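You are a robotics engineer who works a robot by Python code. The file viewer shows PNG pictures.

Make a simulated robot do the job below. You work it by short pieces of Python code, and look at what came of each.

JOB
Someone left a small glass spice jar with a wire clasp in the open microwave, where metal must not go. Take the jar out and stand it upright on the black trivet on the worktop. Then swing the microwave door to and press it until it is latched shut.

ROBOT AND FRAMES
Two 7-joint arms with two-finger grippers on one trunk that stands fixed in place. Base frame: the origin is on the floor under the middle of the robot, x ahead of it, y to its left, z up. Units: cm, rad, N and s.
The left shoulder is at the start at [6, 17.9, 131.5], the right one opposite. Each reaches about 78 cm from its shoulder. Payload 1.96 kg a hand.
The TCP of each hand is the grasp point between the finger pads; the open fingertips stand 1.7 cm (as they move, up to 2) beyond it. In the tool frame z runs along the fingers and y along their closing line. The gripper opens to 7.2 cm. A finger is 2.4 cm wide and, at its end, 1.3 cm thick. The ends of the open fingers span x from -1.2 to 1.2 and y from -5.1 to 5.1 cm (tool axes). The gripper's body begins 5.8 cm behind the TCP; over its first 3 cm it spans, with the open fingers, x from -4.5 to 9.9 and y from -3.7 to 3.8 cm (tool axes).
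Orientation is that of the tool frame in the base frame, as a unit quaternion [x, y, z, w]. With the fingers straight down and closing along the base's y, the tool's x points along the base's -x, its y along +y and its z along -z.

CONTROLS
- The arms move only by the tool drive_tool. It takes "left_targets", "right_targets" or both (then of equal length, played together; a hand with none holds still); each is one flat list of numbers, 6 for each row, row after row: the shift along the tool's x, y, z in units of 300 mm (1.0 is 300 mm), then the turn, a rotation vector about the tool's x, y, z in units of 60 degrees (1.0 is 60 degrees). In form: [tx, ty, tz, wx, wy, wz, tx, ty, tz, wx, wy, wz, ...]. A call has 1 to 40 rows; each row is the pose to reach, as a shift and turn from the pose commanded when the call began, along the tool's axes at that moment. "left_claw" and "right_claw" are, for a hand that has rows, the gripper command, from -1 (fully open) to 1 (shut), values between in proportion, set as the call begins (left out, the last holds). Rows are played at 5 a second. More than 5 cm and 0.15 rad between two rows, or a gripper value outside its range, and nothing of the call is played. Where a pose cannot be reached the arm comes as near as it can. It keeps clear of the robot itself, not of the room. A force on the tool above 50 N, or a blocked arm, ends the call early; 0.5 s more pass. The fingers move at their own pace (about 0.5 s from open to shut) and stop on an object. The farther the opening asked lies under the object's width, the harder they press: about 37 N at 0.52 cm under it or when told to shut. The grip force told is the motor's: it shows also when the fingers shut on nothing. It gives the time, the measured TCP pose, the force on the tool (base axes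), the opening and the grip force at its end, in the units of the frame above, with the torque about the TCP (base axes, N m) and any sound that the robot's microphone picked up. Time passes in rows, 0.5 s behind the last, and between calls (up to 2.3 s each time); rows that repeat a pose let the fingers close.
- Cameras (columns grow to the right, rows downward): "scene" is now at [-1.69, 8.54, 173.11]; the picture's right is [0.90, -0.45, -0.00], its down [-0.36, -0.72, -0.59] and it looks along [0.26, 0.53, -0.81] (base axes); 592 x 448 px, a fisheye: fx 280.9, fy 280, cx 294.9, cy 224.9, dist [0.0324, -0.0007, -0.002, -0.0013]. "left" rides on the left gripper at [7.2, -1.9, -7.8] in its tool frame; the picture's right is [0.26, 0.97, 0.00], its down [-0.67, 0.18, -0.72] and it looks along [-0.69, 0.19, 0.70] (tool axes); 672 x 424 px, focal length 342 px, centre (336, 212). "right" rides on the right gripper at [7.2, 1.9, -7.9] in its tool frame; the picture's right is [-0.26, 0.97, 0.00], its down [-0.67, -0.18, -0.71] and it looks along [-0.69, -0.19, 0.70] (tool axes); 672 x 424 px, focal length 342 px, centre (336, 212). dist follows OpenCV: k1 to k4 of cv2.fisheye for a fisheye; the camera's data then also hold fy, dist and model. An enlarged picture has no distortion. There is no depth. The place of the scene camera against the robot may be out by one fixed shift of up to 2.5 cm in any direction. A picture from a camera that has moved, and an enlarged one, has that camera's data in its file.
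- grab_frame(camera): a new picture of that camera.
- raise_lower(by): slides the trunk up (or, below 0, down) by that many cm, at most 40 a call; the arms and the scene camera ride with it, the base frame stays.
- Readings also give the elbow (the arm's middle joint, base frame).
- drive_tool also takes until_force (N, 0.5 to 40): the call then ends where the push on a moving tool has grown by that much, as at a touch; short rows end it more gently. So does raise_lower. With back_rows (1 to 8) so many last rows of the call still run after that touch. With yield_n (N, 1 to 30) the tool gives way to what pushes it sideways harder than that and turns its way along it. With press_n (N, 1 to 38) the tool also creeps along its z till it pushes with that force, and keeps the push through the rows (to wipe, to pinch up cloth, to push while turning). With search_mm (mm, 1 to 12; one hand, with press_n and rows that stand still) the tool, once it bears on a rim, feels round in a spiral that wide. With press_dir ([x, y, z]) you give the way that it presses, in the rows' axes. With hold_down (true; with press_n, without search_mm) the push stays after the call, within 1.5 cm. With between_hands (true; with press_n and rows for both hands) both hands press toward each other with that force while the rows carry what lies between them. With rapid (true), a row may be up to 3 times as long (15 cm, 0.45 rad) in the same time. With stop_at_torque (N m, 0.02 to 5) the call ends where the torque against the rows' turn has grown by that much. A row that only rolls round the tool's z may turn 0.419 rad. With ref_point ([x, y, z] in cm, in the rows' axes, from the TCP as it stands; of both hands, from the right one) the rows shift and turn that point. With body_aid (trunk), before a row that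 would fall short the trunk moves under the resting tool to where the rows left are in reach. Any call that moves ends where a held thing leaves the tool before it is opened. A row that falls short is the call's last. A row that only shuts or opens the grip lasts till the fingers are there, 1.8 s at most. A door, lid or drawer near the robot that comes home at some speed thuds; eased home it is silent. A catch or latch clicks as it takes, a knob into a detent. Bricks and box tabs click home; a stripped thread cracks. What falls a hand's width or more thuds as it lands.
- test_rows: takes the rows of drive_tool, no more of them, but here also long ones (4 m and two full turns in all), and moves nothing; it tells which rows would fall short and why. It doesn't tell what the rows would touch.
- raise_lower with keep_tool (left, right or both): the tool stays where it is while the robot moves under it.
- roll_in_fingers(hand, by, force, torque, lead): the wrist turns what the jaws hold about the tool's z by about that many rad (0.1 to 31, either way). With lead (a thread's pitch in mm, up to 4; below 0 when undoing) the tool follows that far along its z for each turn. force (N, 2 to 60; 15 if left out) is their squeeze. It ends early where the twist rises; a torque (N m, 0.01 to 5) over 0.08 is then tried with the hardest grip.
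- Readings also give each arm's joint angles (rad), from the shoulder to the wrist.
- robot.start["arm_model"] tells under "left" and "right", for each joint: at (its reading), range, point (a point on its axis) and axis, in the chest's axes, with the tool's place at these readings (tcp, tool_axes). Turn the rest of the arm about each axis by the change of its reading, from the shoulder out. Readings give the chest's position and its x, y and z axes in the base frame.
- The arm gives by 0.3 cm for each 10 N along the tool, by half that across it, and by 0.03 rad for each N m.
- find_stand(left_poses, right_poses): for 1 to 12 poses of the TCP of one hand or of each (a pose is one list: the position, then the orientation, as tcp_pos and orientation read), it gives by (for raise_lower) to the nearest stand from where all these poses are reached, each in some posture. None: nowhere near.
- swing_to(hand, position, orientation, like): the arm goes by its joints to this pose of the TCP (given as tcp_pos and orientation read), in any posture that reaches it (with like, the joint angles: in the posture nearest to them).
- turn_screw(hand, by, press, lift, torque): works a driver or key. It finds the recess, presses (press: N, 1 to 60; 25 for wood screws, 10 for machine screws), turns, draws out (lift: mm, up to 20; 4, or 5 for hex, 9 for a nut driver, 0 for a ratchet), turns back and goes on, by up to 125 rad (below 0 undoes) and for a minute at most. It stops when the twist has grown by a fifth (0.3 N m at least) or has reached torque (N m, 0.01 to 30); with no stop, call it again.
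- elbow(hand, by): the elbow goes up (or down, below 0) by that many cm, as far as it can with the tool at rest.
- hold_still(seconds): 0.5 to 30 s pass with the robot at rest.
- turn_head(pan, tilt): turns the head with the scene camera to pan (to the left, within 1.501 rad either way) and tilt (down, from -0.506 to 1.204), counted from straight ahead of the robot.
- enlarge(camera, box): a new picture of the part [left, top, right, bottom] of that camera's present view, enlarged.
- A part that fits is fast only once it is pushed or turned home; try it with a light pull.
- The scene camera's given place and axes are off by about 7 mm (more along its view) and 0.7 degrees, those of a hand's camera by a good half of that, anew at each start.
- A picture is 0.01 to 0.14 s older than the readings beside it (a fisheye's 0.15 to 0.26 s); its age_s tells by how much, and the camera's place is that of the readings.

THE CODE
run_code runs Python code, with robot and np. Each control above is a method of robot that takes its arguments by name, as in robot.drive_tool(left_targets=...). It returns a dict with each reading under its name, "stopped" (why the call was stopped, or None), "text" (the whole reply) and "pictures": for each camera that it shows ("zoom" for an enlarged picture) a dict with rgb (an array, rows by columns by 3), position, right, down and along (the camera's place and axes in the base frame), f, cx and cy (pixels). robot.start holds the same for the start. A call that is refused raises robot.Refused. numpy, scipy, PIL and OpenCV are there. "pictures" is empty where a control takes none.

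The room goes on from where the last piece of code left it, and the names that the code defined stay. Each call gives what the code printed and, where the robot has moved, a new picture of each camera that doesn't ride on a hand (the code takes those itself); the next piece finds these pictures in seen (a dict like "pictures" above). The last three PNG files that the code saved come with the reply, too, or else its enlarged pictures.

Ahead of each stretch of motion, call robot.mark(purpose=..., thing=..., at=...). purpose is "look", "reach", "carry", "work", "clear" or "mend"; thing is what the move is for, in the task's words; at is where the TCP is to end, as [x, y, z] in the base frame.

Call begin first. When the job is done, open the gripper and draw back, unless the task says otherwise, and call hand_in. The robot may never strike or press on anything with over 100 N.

Request:
begin()

```text
The code runs in /workdir/runs/start0.
time_s: 0.0
left_tcp_pos: [29.04, 41.37, 116.87]
left_orientation: [0.0, 1.0, -0.001, -0.001]
left_wrist_force: [0.4, 0.6, -0.4]
left_moment: [-0.01, 0.01, 0.02]
left_gripper_width: 7.19
left_finger_force: 0.0
left_joint angles: [0.747, 0.23, -0.052, 2.194, 0.017, 0.719, -0.812]
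left_elbow: [12.97, 24.42, 156.99]
right_tcp_pos: [33.87, 3.36, 122.65]
right_orientation: [0.0, 1.0, -0.001, 0.0]
right_wrist_force: [0.7, -0.3, 0.7]
right_moment: [-0.02, -0.01, 0.0]
right_gripper_width: 7.2
right_finger_force: 0.1
right_joint angles: [-0.468, 0.168, 0.195, 2.051, -0.042, 0.927, 0.686]
right_elbow: [12.6, -13.51, 157.69]
trunk travel left (down, up): [-86.0, 13.0]
chest position: [0.02, 0.14, 131.57]
chest axes: [[1.0, 0.0, -0.001], [0.0, 1.0, -0.0012], [0.001, 0.0012, 1.0]]
head pan, tilt: [1.11, 0.937]
at 0 s; pictures: scene
```

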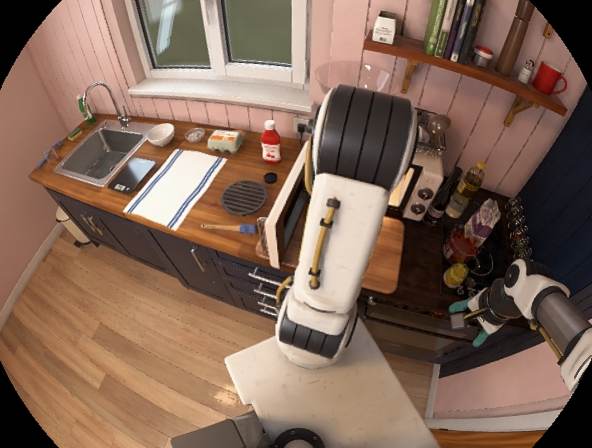

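```python
import json
from PIL import Image
print(robot.start.keys())
print(robot.start['arm_model'])
for c in ['left','right','scene']:
    r=robot.grab_frame(camera=c)
    p=r['pictures'][c]
    Image.fromarray(p['rgb']).save(f'{c}0.png')
    print(c,{k:v for k,v in p.items() if k!='rgb'})
print(r['text'])
```

```text
dict_keys(['stopped', 'text', 'time_s', 'left_tcp_pos', 'left_orientation', 'left_wrist_force', 'left_moment', 'left_gripper_width', 'left_finger_force', 'left_joint angles', 'left_elbow', 'right_tcp_pos', 'right_orientation', 'right_wrist_force', 'right_moment', 'right_gripper_width', 'right_finger_force', 'right_joint angles', 'right_elbow', 'trunk travel left (down, up)', 'chest position', 'chest axes', 'head pan, tilt', 'pictures', 'arm_model'])
{'left': {'at': [0.74648, 0.22969, -0.05236, 2.1937, 0.01815, 0.71838, -0.81105], 'range': [[-2.25147, 2.25147], [-0.31416, 2.70526], [-2.56563, 2.56563], [0.03491, 2.56563], [-2.86234, 2.86234], [-2.00713, 0.95993], [-3.00197, 3.00197]], 'point': [[5.88, 17.71, -9.93], [5.87, 17.7, 0.07], [7.22, 18.95, 7.95], [12.7, 24.26, 25.58], [19.09, 30.89, 20.32], [28.75, 41.07, 4.32], [28.76, 41.08, -2.68]], 'axis': [[-0.001, -0.0012, 1.0], [-0.6791, 0.7341, 0.0002], [-0.1662, -0.1535, -0.9741], [-0.7155, 0.6985, 0.012], [-0.4541, -0.4781, 0.7518], [-0.725, 0.6887, 0.0], [-0.0011, -0.0012, 1.0]], 'slides': [False, False, False, False, False, False, False], 'tcp': [28.77, 41.09, -14.48], 'tool_axes': [[-1.0, -0.0001, -0.0011], [-0.0001, 1.0, 0.0012], [0.0011, 0.0012, -1.0]]}, 'right': {'at': [-0.46775, 0.1679, 0.19618, 2.05146, -0.04154, 0.9259, 0.68626], 'range': [[-2.25147, 2.25147], [-0.31416, 2.70526], [-2.56563, 2.56563], [0.03491, 2.56563], [-2.86234, 2.86234], [-2.00713, 0.95993], [-3.00197, 3.00197]], 'point':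 [[5.88, -18.0, -9.98], [5.87, -18.01, 0.02], [7.07, -17.41, 8.01], [12.55, -13.9, 26.08], [20.44, -7.62, 22.83], [33.62, 3.17, 10.06], [33.63, 3.17, 3.06]], 'axis': [[0.001, 0.0012, -1.0], [-0.4508, 0.8926, 0.0006], [0.1482, 0.0742, 0.9862], [-0.6138, 0.7888, 0.0329], [0.6191, 0.5067, -0.6], [-0.6336, 0.7737, -0.0004], [0.0013, 0.0006, -1.0]], 'slides': [False, False, False, False, False, False, False], 'tcp': [33.65, 3.18, -8.74], 'tool_axes': [[-1.0, 0.0001, -0.0013], [0.0001, 1.0, 0.0006], [0.0013, 0.0006, -1.0]]}}
left {'position': array([ 21.8 ,  39.42, 124.61]), 'right': array([-2.619e-01,  9.651e-01,  5.000e-04]), 'down': array([0.6749, 0.1828, 0.7149]), 'along': array([ 0.6899,  0.1875, -0.6992]), 'f': 341.6, 'cx': 336.0, 'cy': 212.0, 'age_s': 0.041}
right {'position': array([ 26.71,   5.49, 130.41]), 'right': array([ 0.2628,  0.9648, -0.0013]), 'down': array([ 0.6738, -0.1825,  0.716 ]), 'along': array([ 0.6906, -0.1891, -0.6981]), 'f': 341.6, 'cx': 336.0, 'cy': 212.0, 'age_s': 0.04}
scene {'position': array([ -1.69,   8.54, 173.11]), 'right': array([ 8.955e-01, -4.450e-01, -4.000e-04]), 'down': array([-0.3591, -0.7223, -0.591 ]), 'along': array([ 0.2627,  0.5294, -0.8067]), 'f': 280.9, 'cx': 294.9, 'cy': 224.9, 'fy': 280.0, 'dist': array([ 0.0324, -0.0007, -0.002 , -0.0013]), 'model': 'fisheye', 'age_s': 0.188}
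taken
at 0 s; pictures: left0.png, right0.png, scene0.png
```

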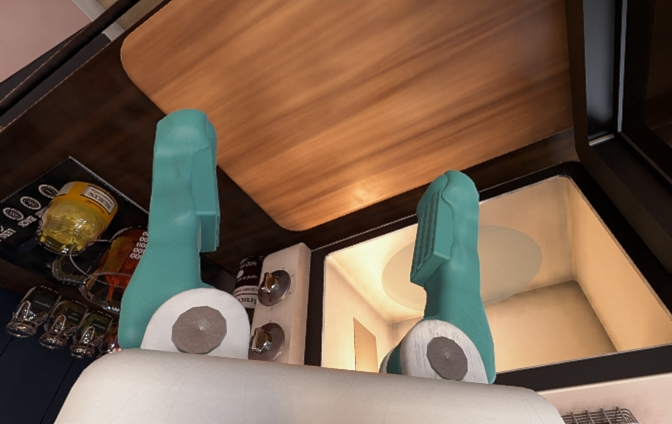

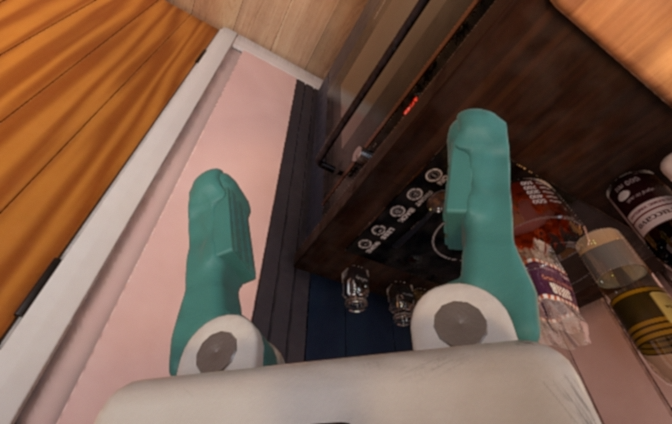

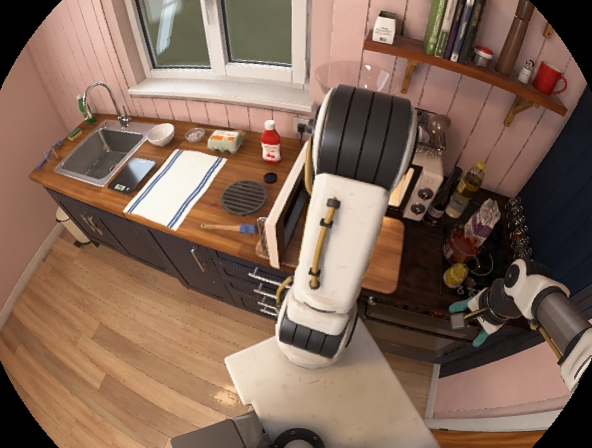

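```python
P0={}
for c in ['left','right','scene']:
    P0[c]=robot.grab_frame(camera=c)['pictures'][c]
def zoom(cam,box,name,rot=False):
    r=robot.enlarge(camera=cam,box=box)
    p=r['pictures']['zoom']
    im=Image.fromarray(p['rgb'])
    if rot: im=im.rotate(180)
    im.save(name+'.png')
    print(name,p['rgb'].shape,{k:v for k,v in p.items() if k!='rgb'})
    return p
Z1=zoom('left',[300,150,672,424],'z1')
Z2=zoom('scene',[190,120,340,280],'z2')
Z3=zoom('scene',[340,90,520,310],'z3')
```

```text
z1 (424, 672, 3) {'position': array([ 21.8 ,  39.42, 124.61]), 'right': array([-2.619e-01,  9.651e-01,  5.000e-04]), 'down': array([0.6749, 0.1828, 0.7149]), 'along': array([ 0.6899,  0.1875, -0.6992]), 'f': 528.6, 'cx': 152.1, 'cy': 95.9, 'age_s': 0.041}
z2 (592, 592, 3) {'position': array([ -1.69,   8.54, 173.11]), 'right': array([ 8.955e-01, -4.450e-01, -4.000e-04]), 'down': array([-0.3591, -0.7223, -0.591 ]), 'along': array([ 0.2627,  0.5294, -0.8067]), 'f': 958.5, 'cx': 410.5, 'cy': 392.3, 'age_s': 0.188}
z3 (592, 592, 3) {'position': array([ -1.69,   8.54, 173.11]), 'right': array([ 8.955e-01, -4.450e-01, -4.000e-04]), 'down': array([-0.3591, -0.7223, -0.591 ]), 'along': array([ 0.2627,  0.5294, -0.8067]), 'f': 557.7, 'cx': -58.5, 'cy': 371.4, 'age_s': 0.188}
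at 0 s; pictures: z1.png, z2.png, z3.png
```

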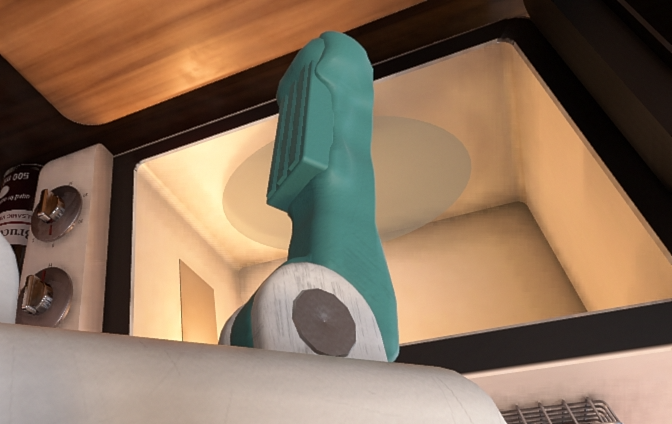

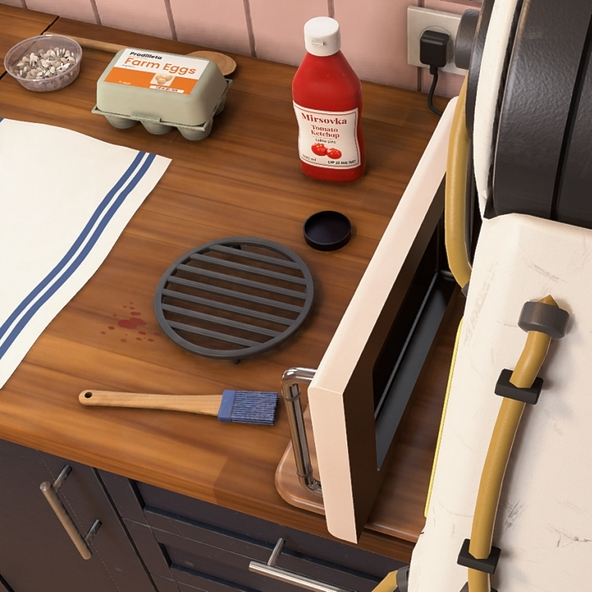

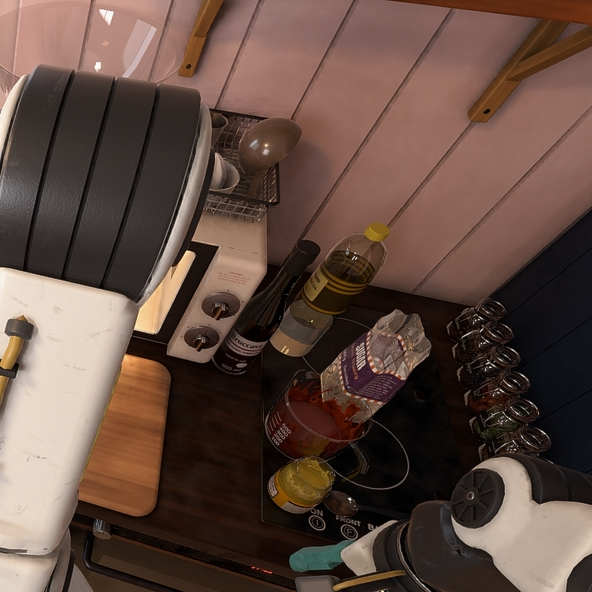

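```python
import cv2
from scipy.spatial.transform import Rotation as R, Slerp
np.set_printoptions(precision=3,suppress=True)
def ray(p,u,v):
    if p.get('model')=='fisheye':
        K=np.array([[p['f'],0,p['cx']],[0,p['fy'],p['cy']],[0,0,1.]])
        x,y=cv2.fisheye.undistortPoints(np.array([[[u,v]]],float),K,np.array(p['dist'],float))[0,0]
    else:
        x=(u-p['cx'])/p['f'];y=(v-p['cy'])/p['f']
    d=np.array(p['right'])*x+np.array(p['down'])*y+np.array(p['along'])
    return np.array(p['position'],float),d/np.linalg.norm(d)
def onz(p,u,v,z):
    o,d=ray(p,u,v);return o+d*(z-o[2])/d[2]
def onplane(p,u,v,pt,n):
    o,d=ray(p,u,v);return o+d*np.dot(np.array(pt)-o,n)/np.dot(d,n)
def tri(*obs):
    A=np.zeros((3,3));b=np.zeros(3);rs=[]
    for p,u,v in obs:
        o,d=ray(p,u,v);M=np.eye(3)-np.outer(d,d);A+=M;b+=M@o;rs.append((o,M))
    X=np.linalg.solve(A,b)
    return X,[round(float(np.linalg.norm(M@(X-o))),2) for o,M in rs]
def proj(p,X):
    X=np.atleast_2d(X)-np.array(p['position'])
    c=np.stack([X@np.array(p['right']),X@np.array(p['down']),X@np.array(p['along'])],1)
    if p.get('model')=='fisheye':
        r=np.hypot(c[:,0],c[:,1]);th=np.arctan2(r,c[:,2]);k=p['dist']
        td=th*(1+k[0]*th**2+k[1]*th**4+k[2]*th**6+k[3]*th**8)
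        return np.stack([p['f']*td*c[:,0]/r+p['cx'],p['fy']*td*c[:,1]/r+p['cy']],1)
    return np.stack([p['f']*c[:,0]/c[:,2]+p['cx'],p['f']*c[:,1]/c[:,2]+p['cy']],1)
L0=P0['left'];S0=P0['scene'];R0=P0['right']
print('knob low',tri((Z3,201,338),(L0,274,287)))
print('knob up',tri((Z3,220,305),(L0,267,341)))
print('panel bl',tri((Z3,167,355),(L0,305,242)))
print('board back',tri((Z3,166,366),(L0,289,229)))
print('board front',tri((Z3,152,512),(L0,122,45)))
def ortho(p,z,x0,x1,y0,y1,s=8):
    xs=np.arange(x0,x1,1/s);ys=np.arange(y1,y0,-1/s)
    X,Y=np.meshgrid(xs,ys)
    uv=proj(p,np.stack([X.ravel(),Y.ravel(),np.full(X.size,z)],1)).astype(np.float32)
    im=cv2.remap(np.ascontiguousarray(p['rgb']),uv[:,0].reshape(X.shape),uv[:,1].reshape(X.shape),cv2.INTER_CUBIC)
    for x in range(int(np.ceil(x0/10)*10),int(x1),10):
        cv2.line(im,(int((x-x0)*s),0),(int((x-x0)*s),im.shape[0]),(0,255,0),1);cv2.putText(im,str(x),(int((x-x0)*s)+2,12),0,.45,(255,255,0),1)
    for y in range(int(np.ceil(y0/10)*10),int(y1),10):
        cv2.line(im,(0,int((y1-y)*s)),(im.shape[1],int((y1-y)*s)),(0,255,0),1);cv2.putText(im,str(y),(2,int((y1-y)*s)-2),0,.45,(255,255,0),1)
    return im
Image.fromarray(ortho(S0,90,-50,80,0,110,7)).save('o.png')
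```

```text
knob low (array([64.467, 42.577, 99.302]), [0.95, 0.95])
knob up (array([ 65.314,  42.879, 106.647]), [1.05, 1.05])
panel bl (array([63.293, 46.134, 91.323]), [0.87, 0.87])
board back (array([59.737, 43.247, 92.884]), [1.28, 1.28])
board front (array([39.498, 23.572, 92.649]), [1.55, 1.55])
at 0 s; pictures: o.png
```

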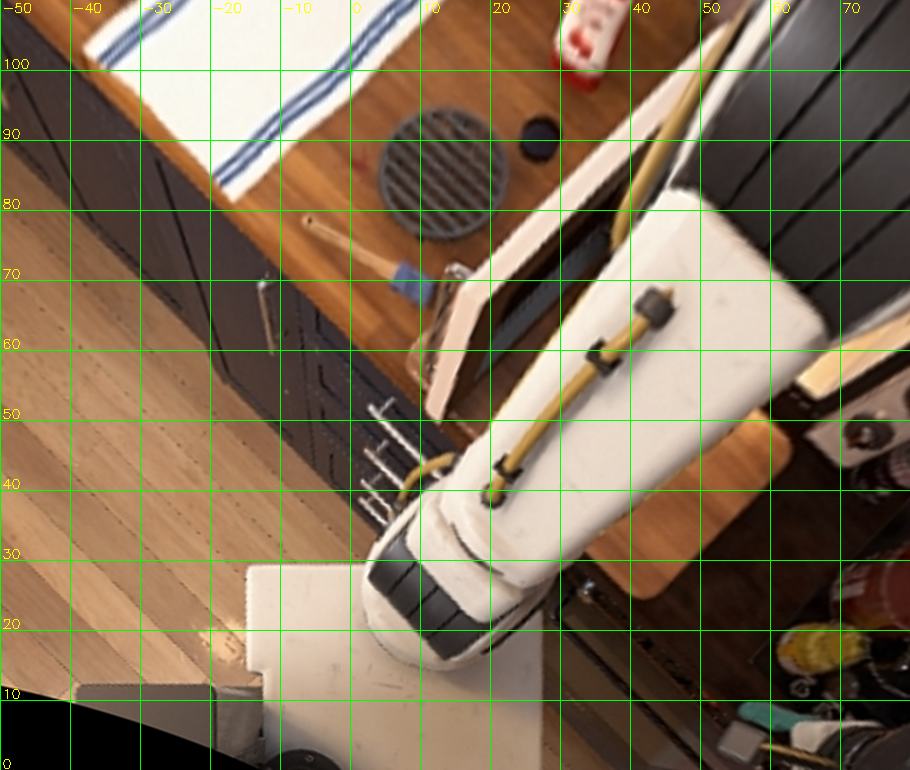

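```python
Z4=zoom('left',[300,220,460,380],'z4')
Z5=zoom('left',[480,90,672,300],'z5')
Z6=zoom('left',[480,260,672,424],'z6')
for z in [93,94,95,96]:
    a=onz(Z1,135,162,z);b=onz(Z1,510,37,z);c=onz(Z1,524,201,z);d=onz(Z1,240,268,z)
    print(z,a,b,c,d,np.linalg.norm(a-b),np.linalg.norm(c-b),np.degrees(np.arctan2(*(a-b)[1::-1])),np.degrees(np.arctan2(*(c-b)[1::-1])),np.degrees(np.arctan2(*(d-a)[1::-1])),np.degrees(np.arctan2(*(d-c)[1::-1])))
```

```text
z4 (424, 672, 3) {'position': array([ 21.8 ,  39.42, 124.61]), 'right': array([-0.262,  0.965,  0.001]), 'down': array([0.675, 0.183, 0.715]), 'along': array([ 0.69 ,  0.188, -0.699]), 'f': 905.2, 'cx': 219.4, 'cy': -21.2, 'age_s': 0.041}
z5 (424, 672, 3) {'position': array([ 21.8 ,  39.42, 124.61]), 'right': array([-0.262,  0.965,  0.001]), 'down': array([0.675, 0.183, 0.715]), 'along': array([ 0.69 ,  0.188, -0.699]), 'f': 689.7, 'cx': -6.4, 'cy': 246.3, 'age_s': 0.041}
z6 (424, 672, 3) {'position': array([ 21.8 ,  39.42, 124.61]), 'right': array([-0.262,  0.965,  0.001]), 'down': array([0.675, 0.183, 0.715]), 'along': array([ 0.69 ,  0.188, -0.699]), 'f': 883.1, 'cx': -196.7, 'cy': -124.1, 'age_s': 0.041}
93 [62.375 48.706 93.   ] [39.559 72.737 93.   ] [58.13  90.684 93.   ] [80.503 67.04  93.   ] 33.1376991916143 25.82564471957072 -46.486437815833725 44.020257976260915 45.32446420702951 -46.58123923006964
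94 [61.091 48.412 94.   ] [38.997 71.683 94.   ] [56.98  89.062 94.   ] [78.646 66.167 94.   ] 32.08936957466986 25.008636028663684 -46.486437815833746 44.0202579762609 45.3244642070295 -46.58123923006963
95 [59.807 48.118 95.   ] [38.435 70.629 95.   ] [55.831 87.44  95.   ] [76.789 65.293 95.   ] 31.041039957725403 24.191627337756668 -46.48643781583374 44.02025797626089 45.324464207029536 -46.58123923006963
96 [58.524 47.824 96.   ] [37.873 69.575 96.   ] [54.682 85.819 96.   ] [74.932 64.419 96.   ] 29.992710340780942 23.374618646849658 -46.48643781583374 44.02025797626092 45.32446420702954 -46.581239230069635
at 0 s; pictures: z4.png, z5.png, z6.png
```

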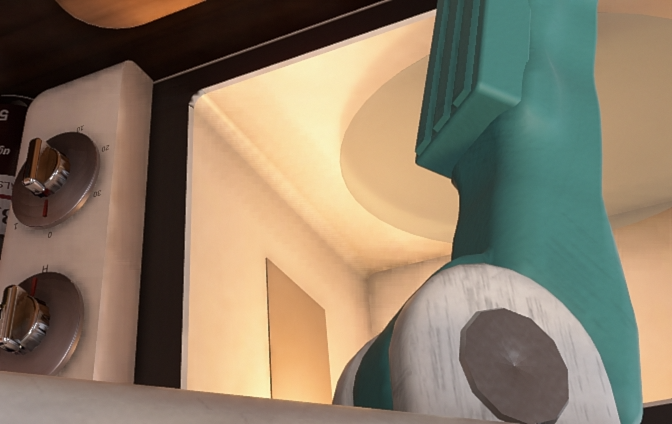

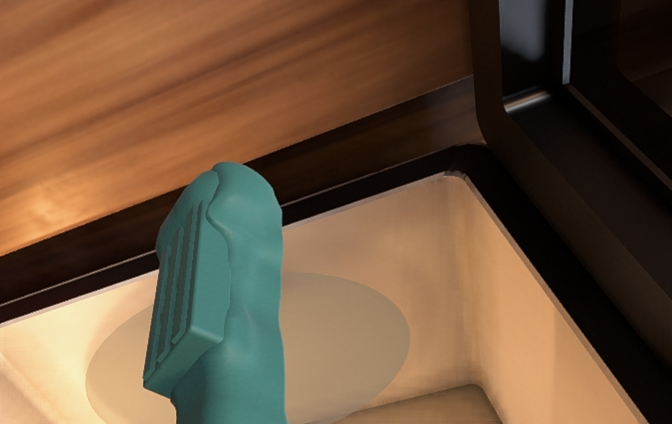

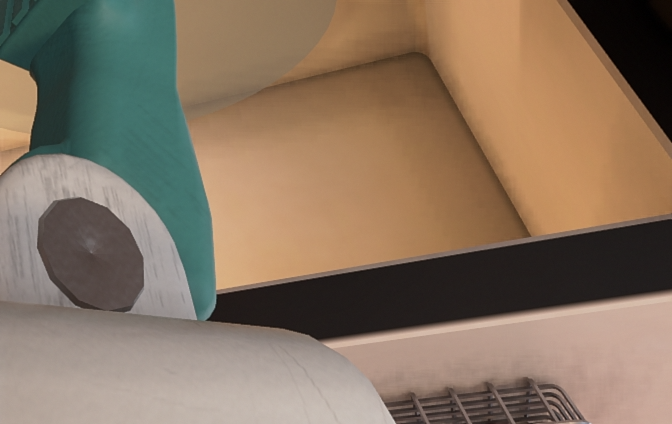

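```python
ang=np.radians(43.6)
B=np.array([np.cos(ang),np.sin(ang),0]);A=np.array([np.sin(ang),-np.cos(ang),0]);UP=np.array([0,0,1.])
def ab(X): return np.array([np.dot(X,A),np.dot(X,B),X[2]])
def W(a,b,z): return a*A+b*B+z*UP
for z in [93,94,95]:
    a=onz(Z1,135,162,z);b=onz(Z1,510,37,z)
    print(z,ab(a),ab(b))
    for uv in [(220,293),(672,217),(330,339),(672,291)]:
        print('   ',ab(onplane(Z6,*uv,a,B)))
    print('   bottom',ab(onplane(Z4,155,82,a,B)))
    pts=np.array([ab(onz(Z1,u,v,z+1)) for u,v in [(223,200),(240,165),(272,142),(380,117),(430,122),(471,165),(450,205),(390,238),(285,248),(240,233)]])
    M=np.c_[2*pts[:,:2],np.ones(len(pts))];s=np.linalg.lstsq(M,(pts[:,:2]**2).sum(1),rcond=None)[0]
    print('   table',s[:2],np.sqrt(s[2]+s[0]**2+s[1]**2))
print('tcp',ab(np.array(robot.start['left_tcp_pos'])),'shoulder',ab(np.array([6,17.9,131.5])))
print('trivet',ab(onz(Z2,234,297,92)),onz(Z2,234,297,92))
db=onz(Z2,357,543,91.5);print('door free bottom inner',db,ab(db), ab(onz(Z2,329,533,91.5)))
for z in [114,116,118]:
    print(z,[ab(onz(Z2,*uv,z)) for uv in [(342,394),(309,387),(452,99)]])
print('counter edge',ab(onz(Z2,0,432,90)),ab(onz(Z2,400,556,90)))
```

```text
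93 [ 7.744 78.758 93.   ] [-25.394  78.808  93.   ]
    [-10.939  78.758 113.306]
    [-24.147  78.758 113.278]
    [-13.801  78.758 115.222]
    [-23.031  78.758 115.246]
   bottom [10.188 78.758 91.374]
   table [-8.838 92.354] 11.995701830323753
94 [ 7.071 77.626 94.   ] [-25.018  77.675  94.   ]
    [-11.02   77.626 113.664]
    [-23.811  77.626 113.637]
    [-13.792  77.626 115.519]
    [-22.73   77.626 115.542]
   bottom [ 9.439 77.626 92.426]
   table [-8.99 90.74] 11.60381349872249
95 [ 6.399 76.494 95.   ] [-24.642  76.541  95.   ]
    [-11.102  76.494 114.021]
    [-23.474  76.494 113.995]
    [-13.782  76.494 115.816]
    [-22.429  76.494 115.839]
   bottom [ 8.689 76.494 93.477]
   table [-9.143 89.127] 11.21192516712072
tcp [ -9.932  49.56  116.87 ] shoulder [ -8.825  16.689 131.5  ]
trivet [-51.02   66.246  92.   ] [12.789 82.632 92.   ]
door free bottom inner [12.485 48.517 91.5  ] [-26.525  42.5    91.5  ] [-29.428  42.573  91.5  ]
114 [array([-27.028,  43.42 , 114.   ]), array([-29.662,  43.171, 114.   ]), array([-30.565,  80.42 , 114.   ])]
116 [array([-26.362,  42.109, 116.   ]), array([-28.907,  41.868, 116.   ]), array([-29.779,  77.857, 116.   ])]
118 [array([-25.696,  40.797, 118.   ]), array([-28.152,  40.565, 118.   ]), array([-28.994,  75.294, 118.   ])]
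counter edge [-66.687  42.431  90.   ] [-22.502  43.316  90.   ]
at 0 s; pictures: none, as the robot has not moved
```

```python
AM=robot.start['arm_model']['left']
q0=np.array(AM['at']);RG=np.array(AM['range']);PT=np.array(AM['point']);AX=np.array(AM['axis'])
CH=np.array(robot.start['chest position']);CA=np.array(robot.start['chest axes']).T
def fk(q,dz=0):
    Rm=np.eye(3);t=np.zeros(3);pts=[];Rs=[]
    for i in range(7):
        p=Rm@PT[i]+t;ax=Rm@AX[i];pts.append(p)
        Ri=R.from_rotvec(ax/np.linalg.norm(ax)*(q[i]-q0[i])).as_matrix()
        Rm=Ri@Rm;t=Ri@(t-p)+p;Rs.append(Rm)
    pts.append(Rm@np.array(AM['tcp'])+t)
    pts=np.array(pts)@CA.T+CH+[0,0,dz]
    return pts,CA@Rm@np.array(AM['tool_axes']).T
print(fk(q0))
def ori(yaw,pitch,roll=0):
    # yaw deg to the left of B, pitch deg down, camera on top at roll 0
    y=np.radians(yaw);p=np.radians(pitch)
    h=np.cos(y)*B-np.sin(y)*A
    z=np.cos(p)*h-np.sin(p)*UP;x=np.sin(p)*h+np.cos(p)*UP
    return R.from_matrix(np.c_[x,np.cross(z,x),z])*R.from_rotvec([0,0,np.radians(roll)])
def pose(p,r): return [float(v) for v in list(p)+list(r.as_quat())]
for nm,ps in dict(grasp=[pose(W(-9,91,100),ori(0,10))],pre=[pose(W(-9,65,101),ori(0,10))],triv=[pose(W(-51,66,97),ori(0,10))],triv2=[pose(W(-51,66,97),ori(15,10))],over=[pose(W(-28,64,125),ori(0,10))]).items():
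    print(nm,robot.find_stand(left_poses=ps)['text'])
Z7=zoom('scene',[430,240,592,400],'z7')
Z8=zoom('scene',[280,20,460,200],'z8')
```

```text
(array([[  5.89 ,  17.838, 121.613],
       [  5.89 ,  17.84 , 131.613],
       [  7.248,  19.1  , 139.49 ],
       [ 12.746,  24.431, 157.108],
       [ 19.13 ,  31.054, 151.834],
       [ 28.774,  41.215, 135.812],
       [ 28.777,  41.217, 128.812],
       [ 28.776,  41.213, 117.012]]), array([[-1., -0.,  0.],
       [-0.,  1.,  0.],
       [-0.,  0., -1.]]))
grasp by: None
pre by: 0.0
triv by: -30.0
triv2 by: -30.0
over by: 0.0
z7 (592, 592, 3) {'position': array([ -1.69,   8.54, 173.11]), 'right': array([ 0.895, -0.445, -0.   ]), 'down': array([-0.359, -0.722, -0.591]), 'along': array([ 0.263,  0.529, -0.807]), 'f': 283.7, 'cx': -16.7, 'cy': -16.7, 'age_s': 0.188}
z8 (592, 592, 3) {'position': array([ -1.69,   8.54, 173.11]), 'right': array([ 0.895, -0.445, -0.   ]), 'down': array([-0.359, -0.722, -0.591]), 'along': array([ 0.263,  0.529, -0.807]), 'f': 639.4, 'cx': 55.4, 'cy': 648.8, 'age_s': 0.188}
at 0 s; pictures: scene, z7.png, z8.png
```

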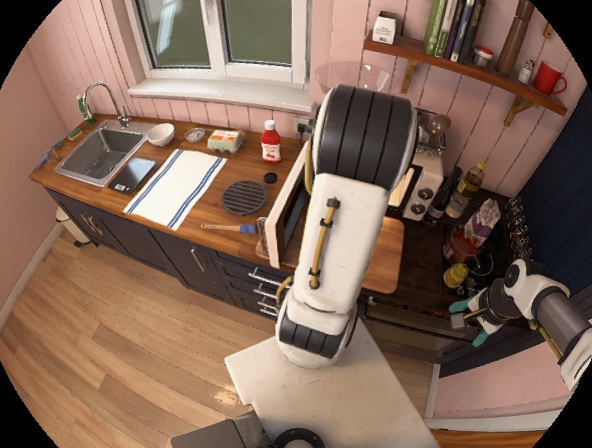

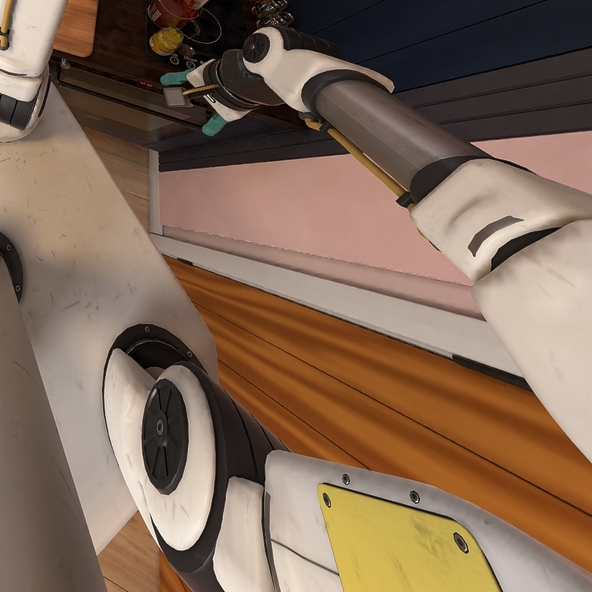

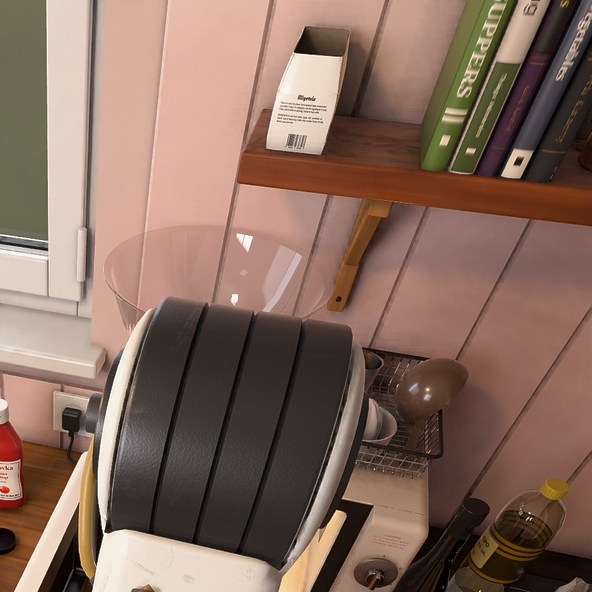

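```python
from scipy.optimize import least_squares
def ik(p,r,dz,qi,w=0.02,marg=0.03):
    def f(q):
        pts,Rm=fk(q,dz)
        return np.r_[pts[-1]-p,30*(R.from_matrix(Rm)*r.inv()).as_rotvec(),w*(q-qi)]
    s=least_squares(f,np.clip(qi,RG[:,0]+marg+1e-3,RG[:,1]-marg-1e-3),bounds=(RG[:,0]+marg,RG[:,1]-marg))
    return s.x,np.linalg.norm(s.fun[:6])
for dz in [-15,-20,-25,-30]:
    for qi in [[.76,1.2,0,1,0,-.6,2.9],[.76,1.2,0,1,0,-.6,-2.9],[.76,1.2,0,1,2.7,.6,0],[.76,1.2,0,1,-2.7,.6,0]]:
        q,e=ik(W(-9,91,100),ori(0,10),dz,np.array(qi));print(dz,q,round(e,3),ab(fk(q,dz)[0][3]))
for z in [100,105,110,115,120]: print(z,onz(Z7,155,380,z),onz(S0,225,358,z),ab(onz(S0,358,315,z)))
for b in [80,84,86,88,90]:
    print(b,[robot.find_stand(left_poses=[pose(W(-9,b,100),ori(0,pt))])['text'] for pt in [5,15]])
```

```text
-15 [ 0.834  1.465  0.204  0.647 -0.042 -0.358  2.972] 0.0 [-10.156  43.743 116.095]
-15 [ 0.697  1.464 -0.191  0.647  0.026 -0.359 -2.972] 0.0 [ -7.772  43.753 116.111]
-15 [ 1.089  1.881  1.738  0.596  2.832  0.264 -1.53 ] 0.552 [-13.971  42.159 108.911]
-15 [ 0.444  1.906 -1.817  0.595 -2.832  0.263  1.609] 0.561 [ -4.017  42.095 108.527]
-20 [ 0.832  1.303  0.168  0.784  0.006 -0.337  2.972] 0.0 [-10.209  43.472 115.463]
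-20 [ 0.699  1.302 -0.156  0.785 -0.019 -0.338 -2.972] 0.0 [ -7.728  43.48  115.478]
-20 [ 0.421  1.55  -1.168  0.695  2.832  0.307  1.48 ] 1.578 [ -2.842  43.094 110.811]
-20 [ 1.13   1.613  1.337  0.694 -2.832  0.307 -1.663] 1.585 [-15.459  42.893 109.665]
-25 [ 0.824  1.179  0.137  0.847  0.044 -0.278  2.972] 0.0 [-10.035  42.801 113.746]
-25 [ 0.708  1.179 -0.126  0.847 -0.057 -0.279 -2.972] 0.0 [ -7.906  42.807 113.759]
-25 [ 0.333  1.483 -1.251  0.846  2.832  0.372  1.532] 0.028 [ -0.635  42.477 107.878]
-25 [ 1.2    1.503  1.292  0.845 -2.832  0.373 -1.578] 0.036 [-17.323  42.412 107.491]
-30 [ 0.808  1.083  0.102  0.856  0.083 -0.193  2.972] 0.0 [ -9.718  42.015 111.213]
-30 [ 0.724  1.083 -0.089  0.856 -0.095 -0.194 -2.972] 0.0 [ -8.224  42.019 111.222]
-30 [ 0.613  1.105 -0.346  0.855  2.832  0.211  0.604] 0.0 [ -6.235  42.035 110.834]
-30 [ 0.927  1.109  0.374  0.855 -2.832  0.212 -0.631] 0.0 [-11.837  42.023 110.757]
100 [ 11.852 -25.027 100.   ] [-12.76   26.537 100.   ] [  0.803  32.267 100.   ]
105 [ 10.926 -22.731 105.   ] [-12.003  25.306 105.   ] [  0.245  30.379 105.   ]
110 [ 10.    -20.436 110.   ] [-11.246  24.075 110.   ] [ -0.312  28.492 110.   ]
115 [  9.074 -18.14  115.   ] [-10.488  22.844 115.   ] [ -0.87   26.604 115.   ]
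120 [  8.147 -15.844 120.   ] [ -9.731  21.614 120.   ] [ -1.428  24.716 120.   ]
80 ['by: -20.0', 'by: -20.0']
84 ['by: -30.0', 'by: -20.0']
86 ['by: -30.0', 'by: -20.0']
88 ['by: -30.0', 'by: -20.0']
90 ['by: -30.0', 'by: -20.0']
at 0 s; pictures: scene
```

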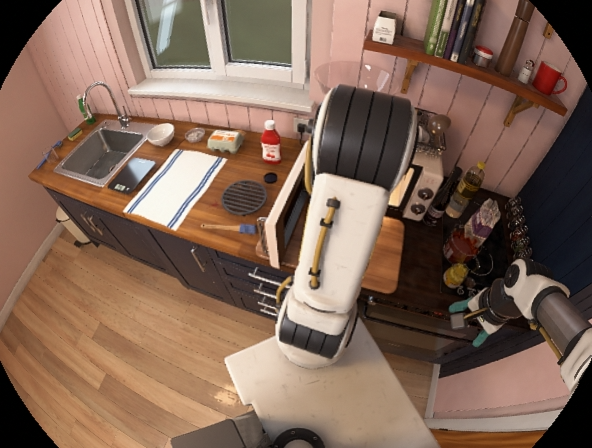

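```python
def boxd(P,lo,hi):
    return np.linalg.norm(np.maximum(np.maximum(lo-P,P-hi),0),axis=-1)
DLO=np.array([-30,42.3,91.]);DHI=np.array([-26.3,78,115.8]);HLO=np.array([-34.5,43.5,93.]);HHI=np.array([-29,48,113.5])
def clear(q,dz):
    pts,Rm=fk(q,dz);P=np.array([ab(p) for p in pts])
    out=[]
    for i,j in [(1,3),(3,5),(5,7)]:
        S=P[i]+np.linspace(0,1,30)[:,None]*(P[j]-P[i])
        out.append(min(boxd(S,DLO,DHI).min(),boxd(S,HLO,HHI).min()))
    return np.array(out)
for dz in [-20]:
  for sg in [-1,1]:
    for yawT in [-10,0,15]:
        q=np.array([.76,.3,0,2.1,0,-.6,sg*2.9]);print('dz',dz,'sg',sg,'yaw',yawT)
        wp=[(-9,67,112,0),(-9,91,100,0),(-9,66,102,0),(-12,64,126,0),(-30,64,127,yawT/2),(-51,66,124,yawT),(-51,66,110,yawT),(-51,66,97,yawT)]
        for k in range(len(wp)):
            for s in np.linspace(0,1,6)[1:]:
                w=np.array(wp[max(k-1,0)])*(1-s)+np.array(wp[k])*s
                q,e=ik(W(*w[:3]),ori(w[3],12),dz,q)
            if yawT==0 or k>5: print('  ',wp[k],q,round(e,2),ab(fk(q,dz)[0][3]).round(1),clear(q,dz).round(1))
```

```text
dz -20 sg -1 yaw -10
   (-51, 66, 110, -10) [ 1.442  1.104 -0.62   0.939 -1.131 -1.32  -1.86 ] 0.0 [-26.4  35.  121.2] [ 9.1  6.4 19.4]
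   (-51, 66, 97, -10) [ 1.497  1.377 -0.542  0.834 -1.036 -1.291 -2.053] 0.0 [-28.4  35.4 113.9] [ 6.9  4.6 19.4]
dz -20 sg -1 yaw 0
   (-9, 67, 112, 0) [ 0.268  0.237 -0.526  2.221 -0.073 -0.652 -2.972] 0.0 [ -6.   25.5 137.1] [29.5 17.3 17.3]
   (-9, 91, 100, 0) [ 0.623  1.312 -0.348  0.78  -0.091 -0.295 -2.717] 0.0 [ -6.3  43.4 115.4] [19.8 17.3 17.3]
   (-9, 66, 102, 0) [ 0.33   0.554 -0.452  2.252 -0.013 -0.977 -2.9  ] 0.0 [ -3.2  32.5 132.9] [27.7 17.3 17.3]
   (-12, 64, 126, 0) [ 0.574 -0.171 -0.27   2.132 -0.358 -0.195 -2.851] 0.0 [-10.   15.5 138.8] [31.1 20.1 17.6]
   (-30, 64, 127, 0.0) [ 0.614  0.098 -0.818  1.849 -1.401 -0.679 -1.862] 0.0 [-10.6  21.9 138.2] [29.6 15.1 11.2]
   (-51, 66, 124, 0) [ 1.331  0.851 -0.753  0.972 -1.222 -1.165 -1.57 ] 0.0 [-22.7  33.8 127.5] [14.9 12.6 21.6]
   (-51, 66, 110, 0) [ 1.328  0.996 -0.655  1.177 -1.039 -1.177 -1.94 ] 0.0 [-23.6  35.8 124. ] [10.8  6.1 16.5]
   (-51, 66, 97, 0) [ 1.392  1.266 -0.557  1.095 -0.889 -1.188 -2.16 ] 0.0 [-26.   37.  116.9] [ 5.4  2.7 16.5]
dz -20 sg -1 yaw 15
   (-51, 66, 110, 15) [ 1.164  0.894 -0.708  1.405 -0.847 -0.939 -2.041] 0.0 [-19.8  36.5 126.5] [13.7  5.3 11.7]
   (-51, 66, 97, 15) [ 1.233  1.179 -0.608  1.334 -0.605 -1.024 -2.274] 0.0 [-22.4  38.9 119.3] [ 6.2  0.1 11.7]
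dz -20 sg 1 yaw -10
   (-51, 66, 110, -10) [2.217 1.394 1.334 0.939 0.06  0.727 1.683] 0.0 [-35.   22.9 115.5] [20.  13.  19.4]
   (-51, 66, 97, -10) [2.17  1.671 1.335 0.834 0.039 0.73  1.441] 0.0 [-34.7  24.2 108.1] [18.7 12.4 19.4]
dz -20 sg 1 yaw 0
   (-9, 67, 112, 0) [ 1.284  0.241  0.548  2.221  0.063 -0.651  2.972] 0.0 [-11.9  25.5 137.1] [27.9 17.2 17.3]
   (-9, 91, 100, 0) [ 0.91   1.314  0.364  0.78   0.08  -0.293  2.71 ] 0.0 [-11.6  43.4 115.3] [14.7 14.7 17.3]
   (-9, 66, 102, 0) [ 1.217  0.558  0.47   2.252  0.003 -0.974  2.892] 0.0 [-14.9  32.4 132.9] [22.2 14.9 17.3]
   (-12, 64, 126, 0) [ 2.221  0.067  1.435  2.     0.097 -0.238  2.972] 4.8 [-10.7  20.2 138.5] [30.1 19.9 17.2]
   (-30, 64, 127, 0.0) [2.221 0.105 0.878 1.848 1.646 0.551 1.253] 0.0 [-13.6  19.8 138.2] [29.7 15.1 11.2]
   (-51, 66, 124, 0) [1.957 0.794 0.515 0.972 1.029 0.768 1.618] 0.0 [-28.1  26.  128.4] [20.4 16.3 21.6]
   (-51, 66, 110, 0) [2.062 0.993 0.647 1.176 1.199 0.647 1.149] 0.0 [-31.6  25.  124. ] [19.2 11.  16.5]
   (-51, 66, 97, 0) [2.058 1.304 0.672 1.095 1.252 0.642 0.857] 0.0 [-34.   25.9 116.1] [16.9 10.5 16.5]
dz -20 sg 1 yaw 15
   (-51, 66, 110, 15) [2.22  1.006 0.943 1.404 1.694 0.242 0.562] 0.0 [-32.3  22.  124.3] [22.1  8.9 11.7]
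   (-51, 66, 97, 15) [2.135 1.268 0.802 1.334 1.928 0.411 0.183] 0.0 [-34.3  24.2 117.4] [18.7  8.4 11.7]
at 0 s; pictures: none, as the robot has not moved
```

```python
def ik_fix(p,r,dz,qi,j,val):
    def f(q):
        pts,Rm=fk(q,dz)
        return np.r_[pts[-1]-p,30*(R.from_matrix(Rm)*r.inv()).as_rotvec(),5*(q[j]-val)]
    s=least_squares(f,np.clip(qi,RG[:,0]+.02,RG[:,1]-.02),bounds=(RG[:,0]+.01,RG[:,1]-.01))
    return s.x,np.linalg.norm(s.fun[:6])
P1=W(-9,66,133);O1=ori(0,12)
for v in [-2.95,-2.9,-2.85,-2.8]:
    q,e=ik_fix(P1,O1,0,np.array([0.268,0.237,-0.526,2.221,-0.073,-0.652,-2.972]),6,v);print(q,e,ab(fk(q)[0][3]))
q1,_=ik_fix(P1,O1,0,q,6,-2.9)
for s in np.linspace(0,1,6): print(ab(fk(q0+(q1-q0)*s)[0][-1]))
for dz in [-22,-35]:
  for yaw in [-8,0]:
    for j3 in [-.6,-.3,0,.3,.6,1.]:
        q,e=ik_fix(W(-51,66,97),ori(yaw,12),dz,np.array([1.392,1.266,-0.557,1.095,-0.889,-1.188,-2.16]),2,j3)
        print(dz,yaw,q,round(e,2),ab(fk(q,dz)[0][3]).round(1),clear(q,dz).round(1))
```

```text
[ 0.082  0.196 -0.715  2.255 -0.089 -0.63  -2.95 ] 2.1789777987274952e-13 [ -5.707  24.074 157.578]
[-0.033  0.219 -0.839  2.255 -0.11  -0.633 -2.9  ] 4.870466919446662e-14 [ -4.853  24.1   157.453]
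[-0.125  0.246 -0.94   2.255 -0.132 -0.637 -2.85 ] 1.1505532029692693e-11 [ -3.998  24.13  157.297]
[-0.199  0.274 -1.022  2.255 -0.153 -0.641 -2.8  ] 3.273878093506411e-14 [ -3.142  24.166 157.109]
[-10.001  49.259 117.012]
[-10.846  53.861 117.615]
[-11.265  58.202 119.711]
[-11.112  61.902 123.16 ]
[-10.337  64.602 127.705]
[ -9.  66. 133.]
-22 -8 [ 1.444  1.31  -0.6    0.933 -0.985 -1.294 -2.046] 0.0 [-27.3  36.1 113.8] [ 6.2  3.8 18.8]
-22 -8 [ 1.578  1.248 -0.3    0.933 -1.237 -1.183 -2.104] 0.0 [-29.   34.1 115. ] [ 8.2  5.6 18.8]
-22 -8 [ 1.722  1.228 -0.     0.933 -1.487 -1.066 -2.132] 0.0 [-30.7  31.8 115.4] [10.5  7.4 18.8]
-22 -8 [ 1.866  1.248  0.3    0.933 -1.752 -0.946 -2.125] 0.0 [-32.2  29.4 115. ] [13.1  9.2 18.8]
-22 -8 [ 2.     1.31   0.6    0.933 -2.056 -0.829 -2.073] 0.0 [-33.6  27.1 113.8] [15.6 10.7 18.8]
-22 -8 [ 2.144  1.456  1.     0.932 -2.567 -0.698 -1.901] 0.0 [-34.9  24.5 110.8] [18.5 12.2 18.8]
-22 0 [ 1.365  1.226 -0.6    1.125 -0.887 -1.2   -2.125] 0.0 [-25.4  37.2 116.1] [ 5.2  2.5 16.5]
-22 0 [ 1.526  1.154 -0.3    1.125 -1.105 -1.079 -2.211] 0.0 [-27.6  34.6 117.5] [ 7.9  4.4 16.5]
-22 0 [ 1.697  1.13  -0.     1.125 -1.316 -0.951 -2.268] 0.0 [-29.7  31.9 118. ] [10.6  6.5 16.5]
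-22 0 [ 1.868  1.154  0.3    1.125 -1.541 -0.815 -2.293] 0.0 [-31.7  29.1 117.5] [13.4  8.4 16.5]
-22 0 [ 2.029  1.226  0.6    1.124 -1.811 -0.671 -2.271] 0.0 [-33.4  26.3 116.1] [16.4 10.1 16.5]
-22 0 [ 2.204  1.401  1.     1.124 -2.344 -0.485 -2.082] 0.0 [-35.2  22.9 112.3] [20.1 11.7 16.5]
-35 -8 [ 1.432  1.039 -0.6    0.984 -1.163 -1.279 -1.843] 0.0 [-25.8  34.7 107.8] [ 7.6  4.2 18.8]
-35 -8 [ 1.572  0.982 -0.3    0.984 -1.386 -1.169 -1.878] 0.0 [-27.2  32.5 108.9] [ 9.8  5.8 18.8]
-35 -8 [ 1.722  0.963 -0.     0.984 -1.606 -1.06  -1.887] 0.0 [-28.6  30.4 109.2] [11.9  7.4 18.8]
-35 -8 [ 1.872  0.982  0.3    0.984 -1.841 -0.953 -1.868] 0.0 [-30.2  28.2 108.9] [14.1  8.9 18.8]
-35 -8 [ 2.012  1.039  0.6    0.983 -2.111 -0.847 -1.81 ] 0.0 [-31.7  26.2 107.8] [16.2 10.4 18.8]
-35 -8 [ 2.162  1.178  1.     0.983 -2.574 -0.727 -1.645] 0.0 [-33.7  23.8 105.2] [18.9 11.9 18.8]
-35 0 [ 1.357  0.943 -0.6    1.167 -1.112 -1.145 -1.912] 0.0 [-23.7  34.9 110.1] [ 7.8  3.2 16.5]
-35 0 [ 1.522  0.88  -0.3    1.167 -1.3   -1.028 -1.963] 0.0 [-25.4  32.5 111.3] [ 9.9  4.9 16.5]
-35 0 [ 1.697  0.86  -0.     1.167 -1.483 -0.912 -1.988] 0.0 [-27.1  30.  111.6] [12.3  6.5 16.5]
-35 0 [ 1.872  0.88   0.3    1.167 -1.683 -0.794 -1.986] 0.0 [-28.9  27.6 111.3] [14.7  8.  16.5]
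-35 0 [ 2.037  0.944  0.6    1.167 -1.927 -0.671 -1.943] 0.0 [-30.8  25.3 110.1] [17.   9.5 16.5]
-35 0 [ 2.216  1.102  1.     1.167 -2.413 -0.512 -1.748] 0.0 [-33.3  22.3 107.1] [20.3 11.2 16.5]
at 0 s; pictures: none, as the robot has not moved
```

```python
def L(v): return [float(x) for x in v]
def show(r):
    global cur
    cur=r
    print('stopped',r.get('stopped'),'t',r.get('time_s'),'tcp',ab(np.array(r['left_tcp_pos'])),'F',r['left_wrist_force'],'w',r['left_gripper_width'],'gf',r['left_finger_force'])
    print(' q',r['left_joint angles'],'elbow',ab(np.array(r['left_elbow'])),'chest',r.get('chest position'))
    for l in r['text'].split('\n'):
        if 'sound' in l.lower() or 'click' in l.lower() or 'thud' in l.lower(): print(' >>',l)
def grab(c,name):
    p=robot.grab_frame(camera=c)['pictures'][c]
    Image.fromarray(p['rgb']).save(name+'.png');return p
robot.mark(purpose='reach',thing='glass spice jar in the microwave',at=L(P1))
r=robot.swing_to(hand='left',position=L(P1),orientation=L(O1.as_quat()),like=L(q1))
print(r['text']);show(r)
L1=grab('left','l1');S1=robot.grab_frame(camera='scene')['pictures']['scene']
```

```text
time_s: 3.1
left_tcp_pos: [41.51, 52.08, 133.01]
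left_orientation: [0.724, 0.287, 0.583, -0.232]
left_wrist_force: [0.4, 0.4, -0.7]
left_moment: [-0.01, -0.03, -0.02]
left_gripper_width: 7.19
left_finger_force: 0.1
left_joint angles: [-0.021, 0.194, -0.827, 2.267, -0.115, -0.627, -2.918]
left_elbow: [13.61, 19.92, 158.0]
right_tcp_pos: [33.9, 3.31, 122.68]
right_orientation: [0.0, 1.0, -0.002, 0.0]
right_wrist_force: [0.0, -0.4, 0.8]
right_moment: [0.0, 0.02, 0.03]
right_gripper_width: 7.2
right_finger_force: 0.1
right_joint angles: [-0.468, 0.169, 0.195, 2.051, -0.042, 0.927, 0.686]
right_elbow: [12.75, -14.01, 157.49]
trunk travel left (down, up): [-86.0, 13.0]
chest position: [0.02, 0.13, 131.62]
chest axes: [[1.0, 0.0, -0.0009], [0.0, 1.0, -0.0011], [0.0009, 0.0011, 1.0]]
head pan, tilt: [1.11, 0.937]
stopped None t 3.1 tcp [ -9.089  65.976 133.01 ] F [0.4, 0.4, -0.7] w 7.19 gf 0.1
 q [-0.021, 0.194, -0.827, 2.267, -0.115, -0.627, -2.918] elbow [ -5.04   23.593 158.   ] chest [0.02, 0.13, 131.62]
at 3 s; pictures: scene, l1.png
```

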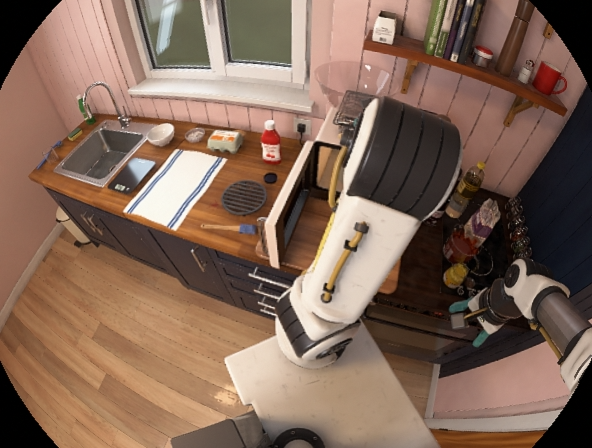

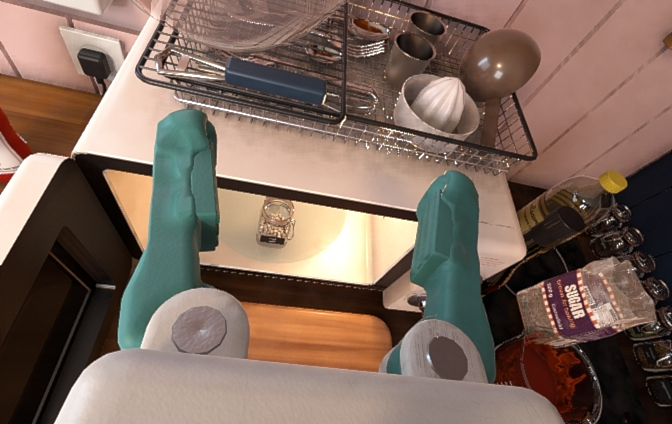

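```python
Y1=zoom('left',[225,185,335,260],'y1')
Y2=zoom('left',[0,130,200,300],'y2')
Y3=zoom('left',[300,170,540,330],'y3')
YS=robot.enlarge(camera='scene',box=[250,110,370,280])['pictures']['zoom']
```

```text
y1 (424, 672, 3) {'position': array([ 35.69,  49.16, 141.54]), 'right': array([ 0.703, -0.664,  0.255]), 'down': array([-0.486, -0.71 , -0.509]), 'along': array([ 0.519,  0.234, -0.822]), 'f': 1931.0, 'cx': 652.6, 'cy': 152.6, 'age_s': 0.037}
y2 (424, 672, 3) {'position': array([ 35.69,  49.16, 141.54]), 'right': array([ 0.703, -0.664,  0.255]), 'down': array([-0.486, -0.71 , -0.509]), 'along': array([ 0.519,  0.234, -0.822]), 'f': 851.9, 'cx': 838.0, 'cy': 204.5, 'age_s': 0.037}
y3 (424, 672, 3) {'position': array([ 35.69,  49.16, 141.54]), 'right': array([ 0.703, -0.664,  0.255]), 'down': array([-0.486, -0.71 , -0.509]), 'along': array([ 0.519,  0.234, -0.822]), 'f': 905.2, 'cx': 113.4, 'cy': 111.3, 'age_s': 0.037}
at 3 s; pictures: y1.png, y2.png, y3.png
```

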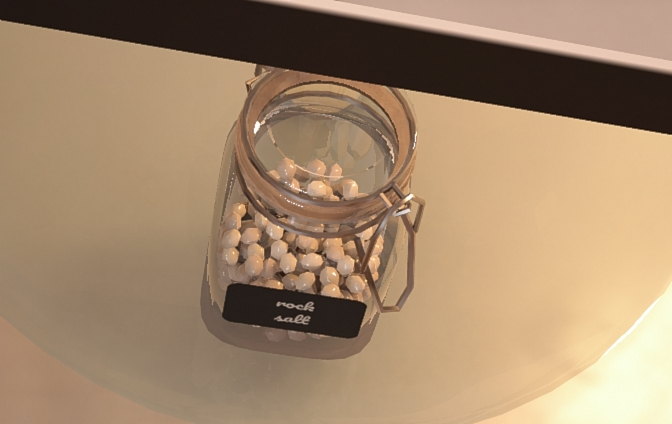

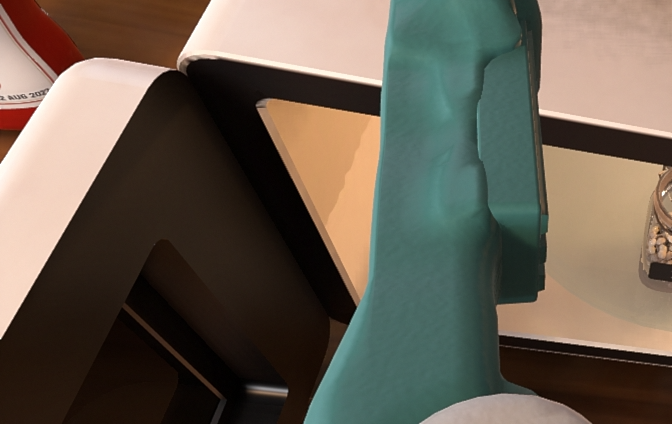

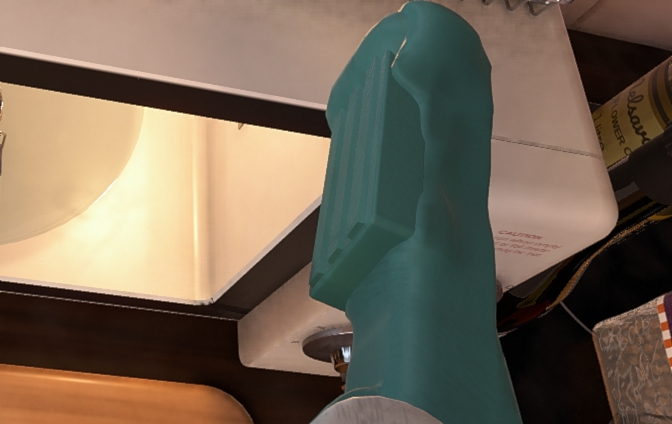

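```python
def T(*o):
    X,e=tri(*o);return ab(X),e
print(T((Y3,212,304),(Z4,190,95)),T((Y3,238,320),(Z4,155,82)))
robot.mark(purpose='reach',thing='glass spice jar in the microwave',at=L(W(-9,66,111)))
r=robot.raise_lower(by=-22);show(r)
L2=grab('left','l2')
print(proj(L2,[W(-9.5,86,95),W(-9.5,86,102)]))
```

```text
(array([ 7.393, 79.158, 92.943]), [0.52, 0.52]) (array([ 9.753, 79.063, 91.187]), [0.55, 0.55])
stopped None t 6.5 tcp [ -9.109  65.954 111.07 ] F [-0.3, 0.0, 0.3] w 7.19 gf 0.0
 q [-0.059, 0.201, -0.867, 2.267, -0.12, -0.628, -2.904] elbow [ -4.982  23.842 135.55 ] chest [0.19, 0.18, 109.5]
[[299.609 119.829]
 [313.572  59.138]]
at 6 s; pictures: scene, l2.png
```

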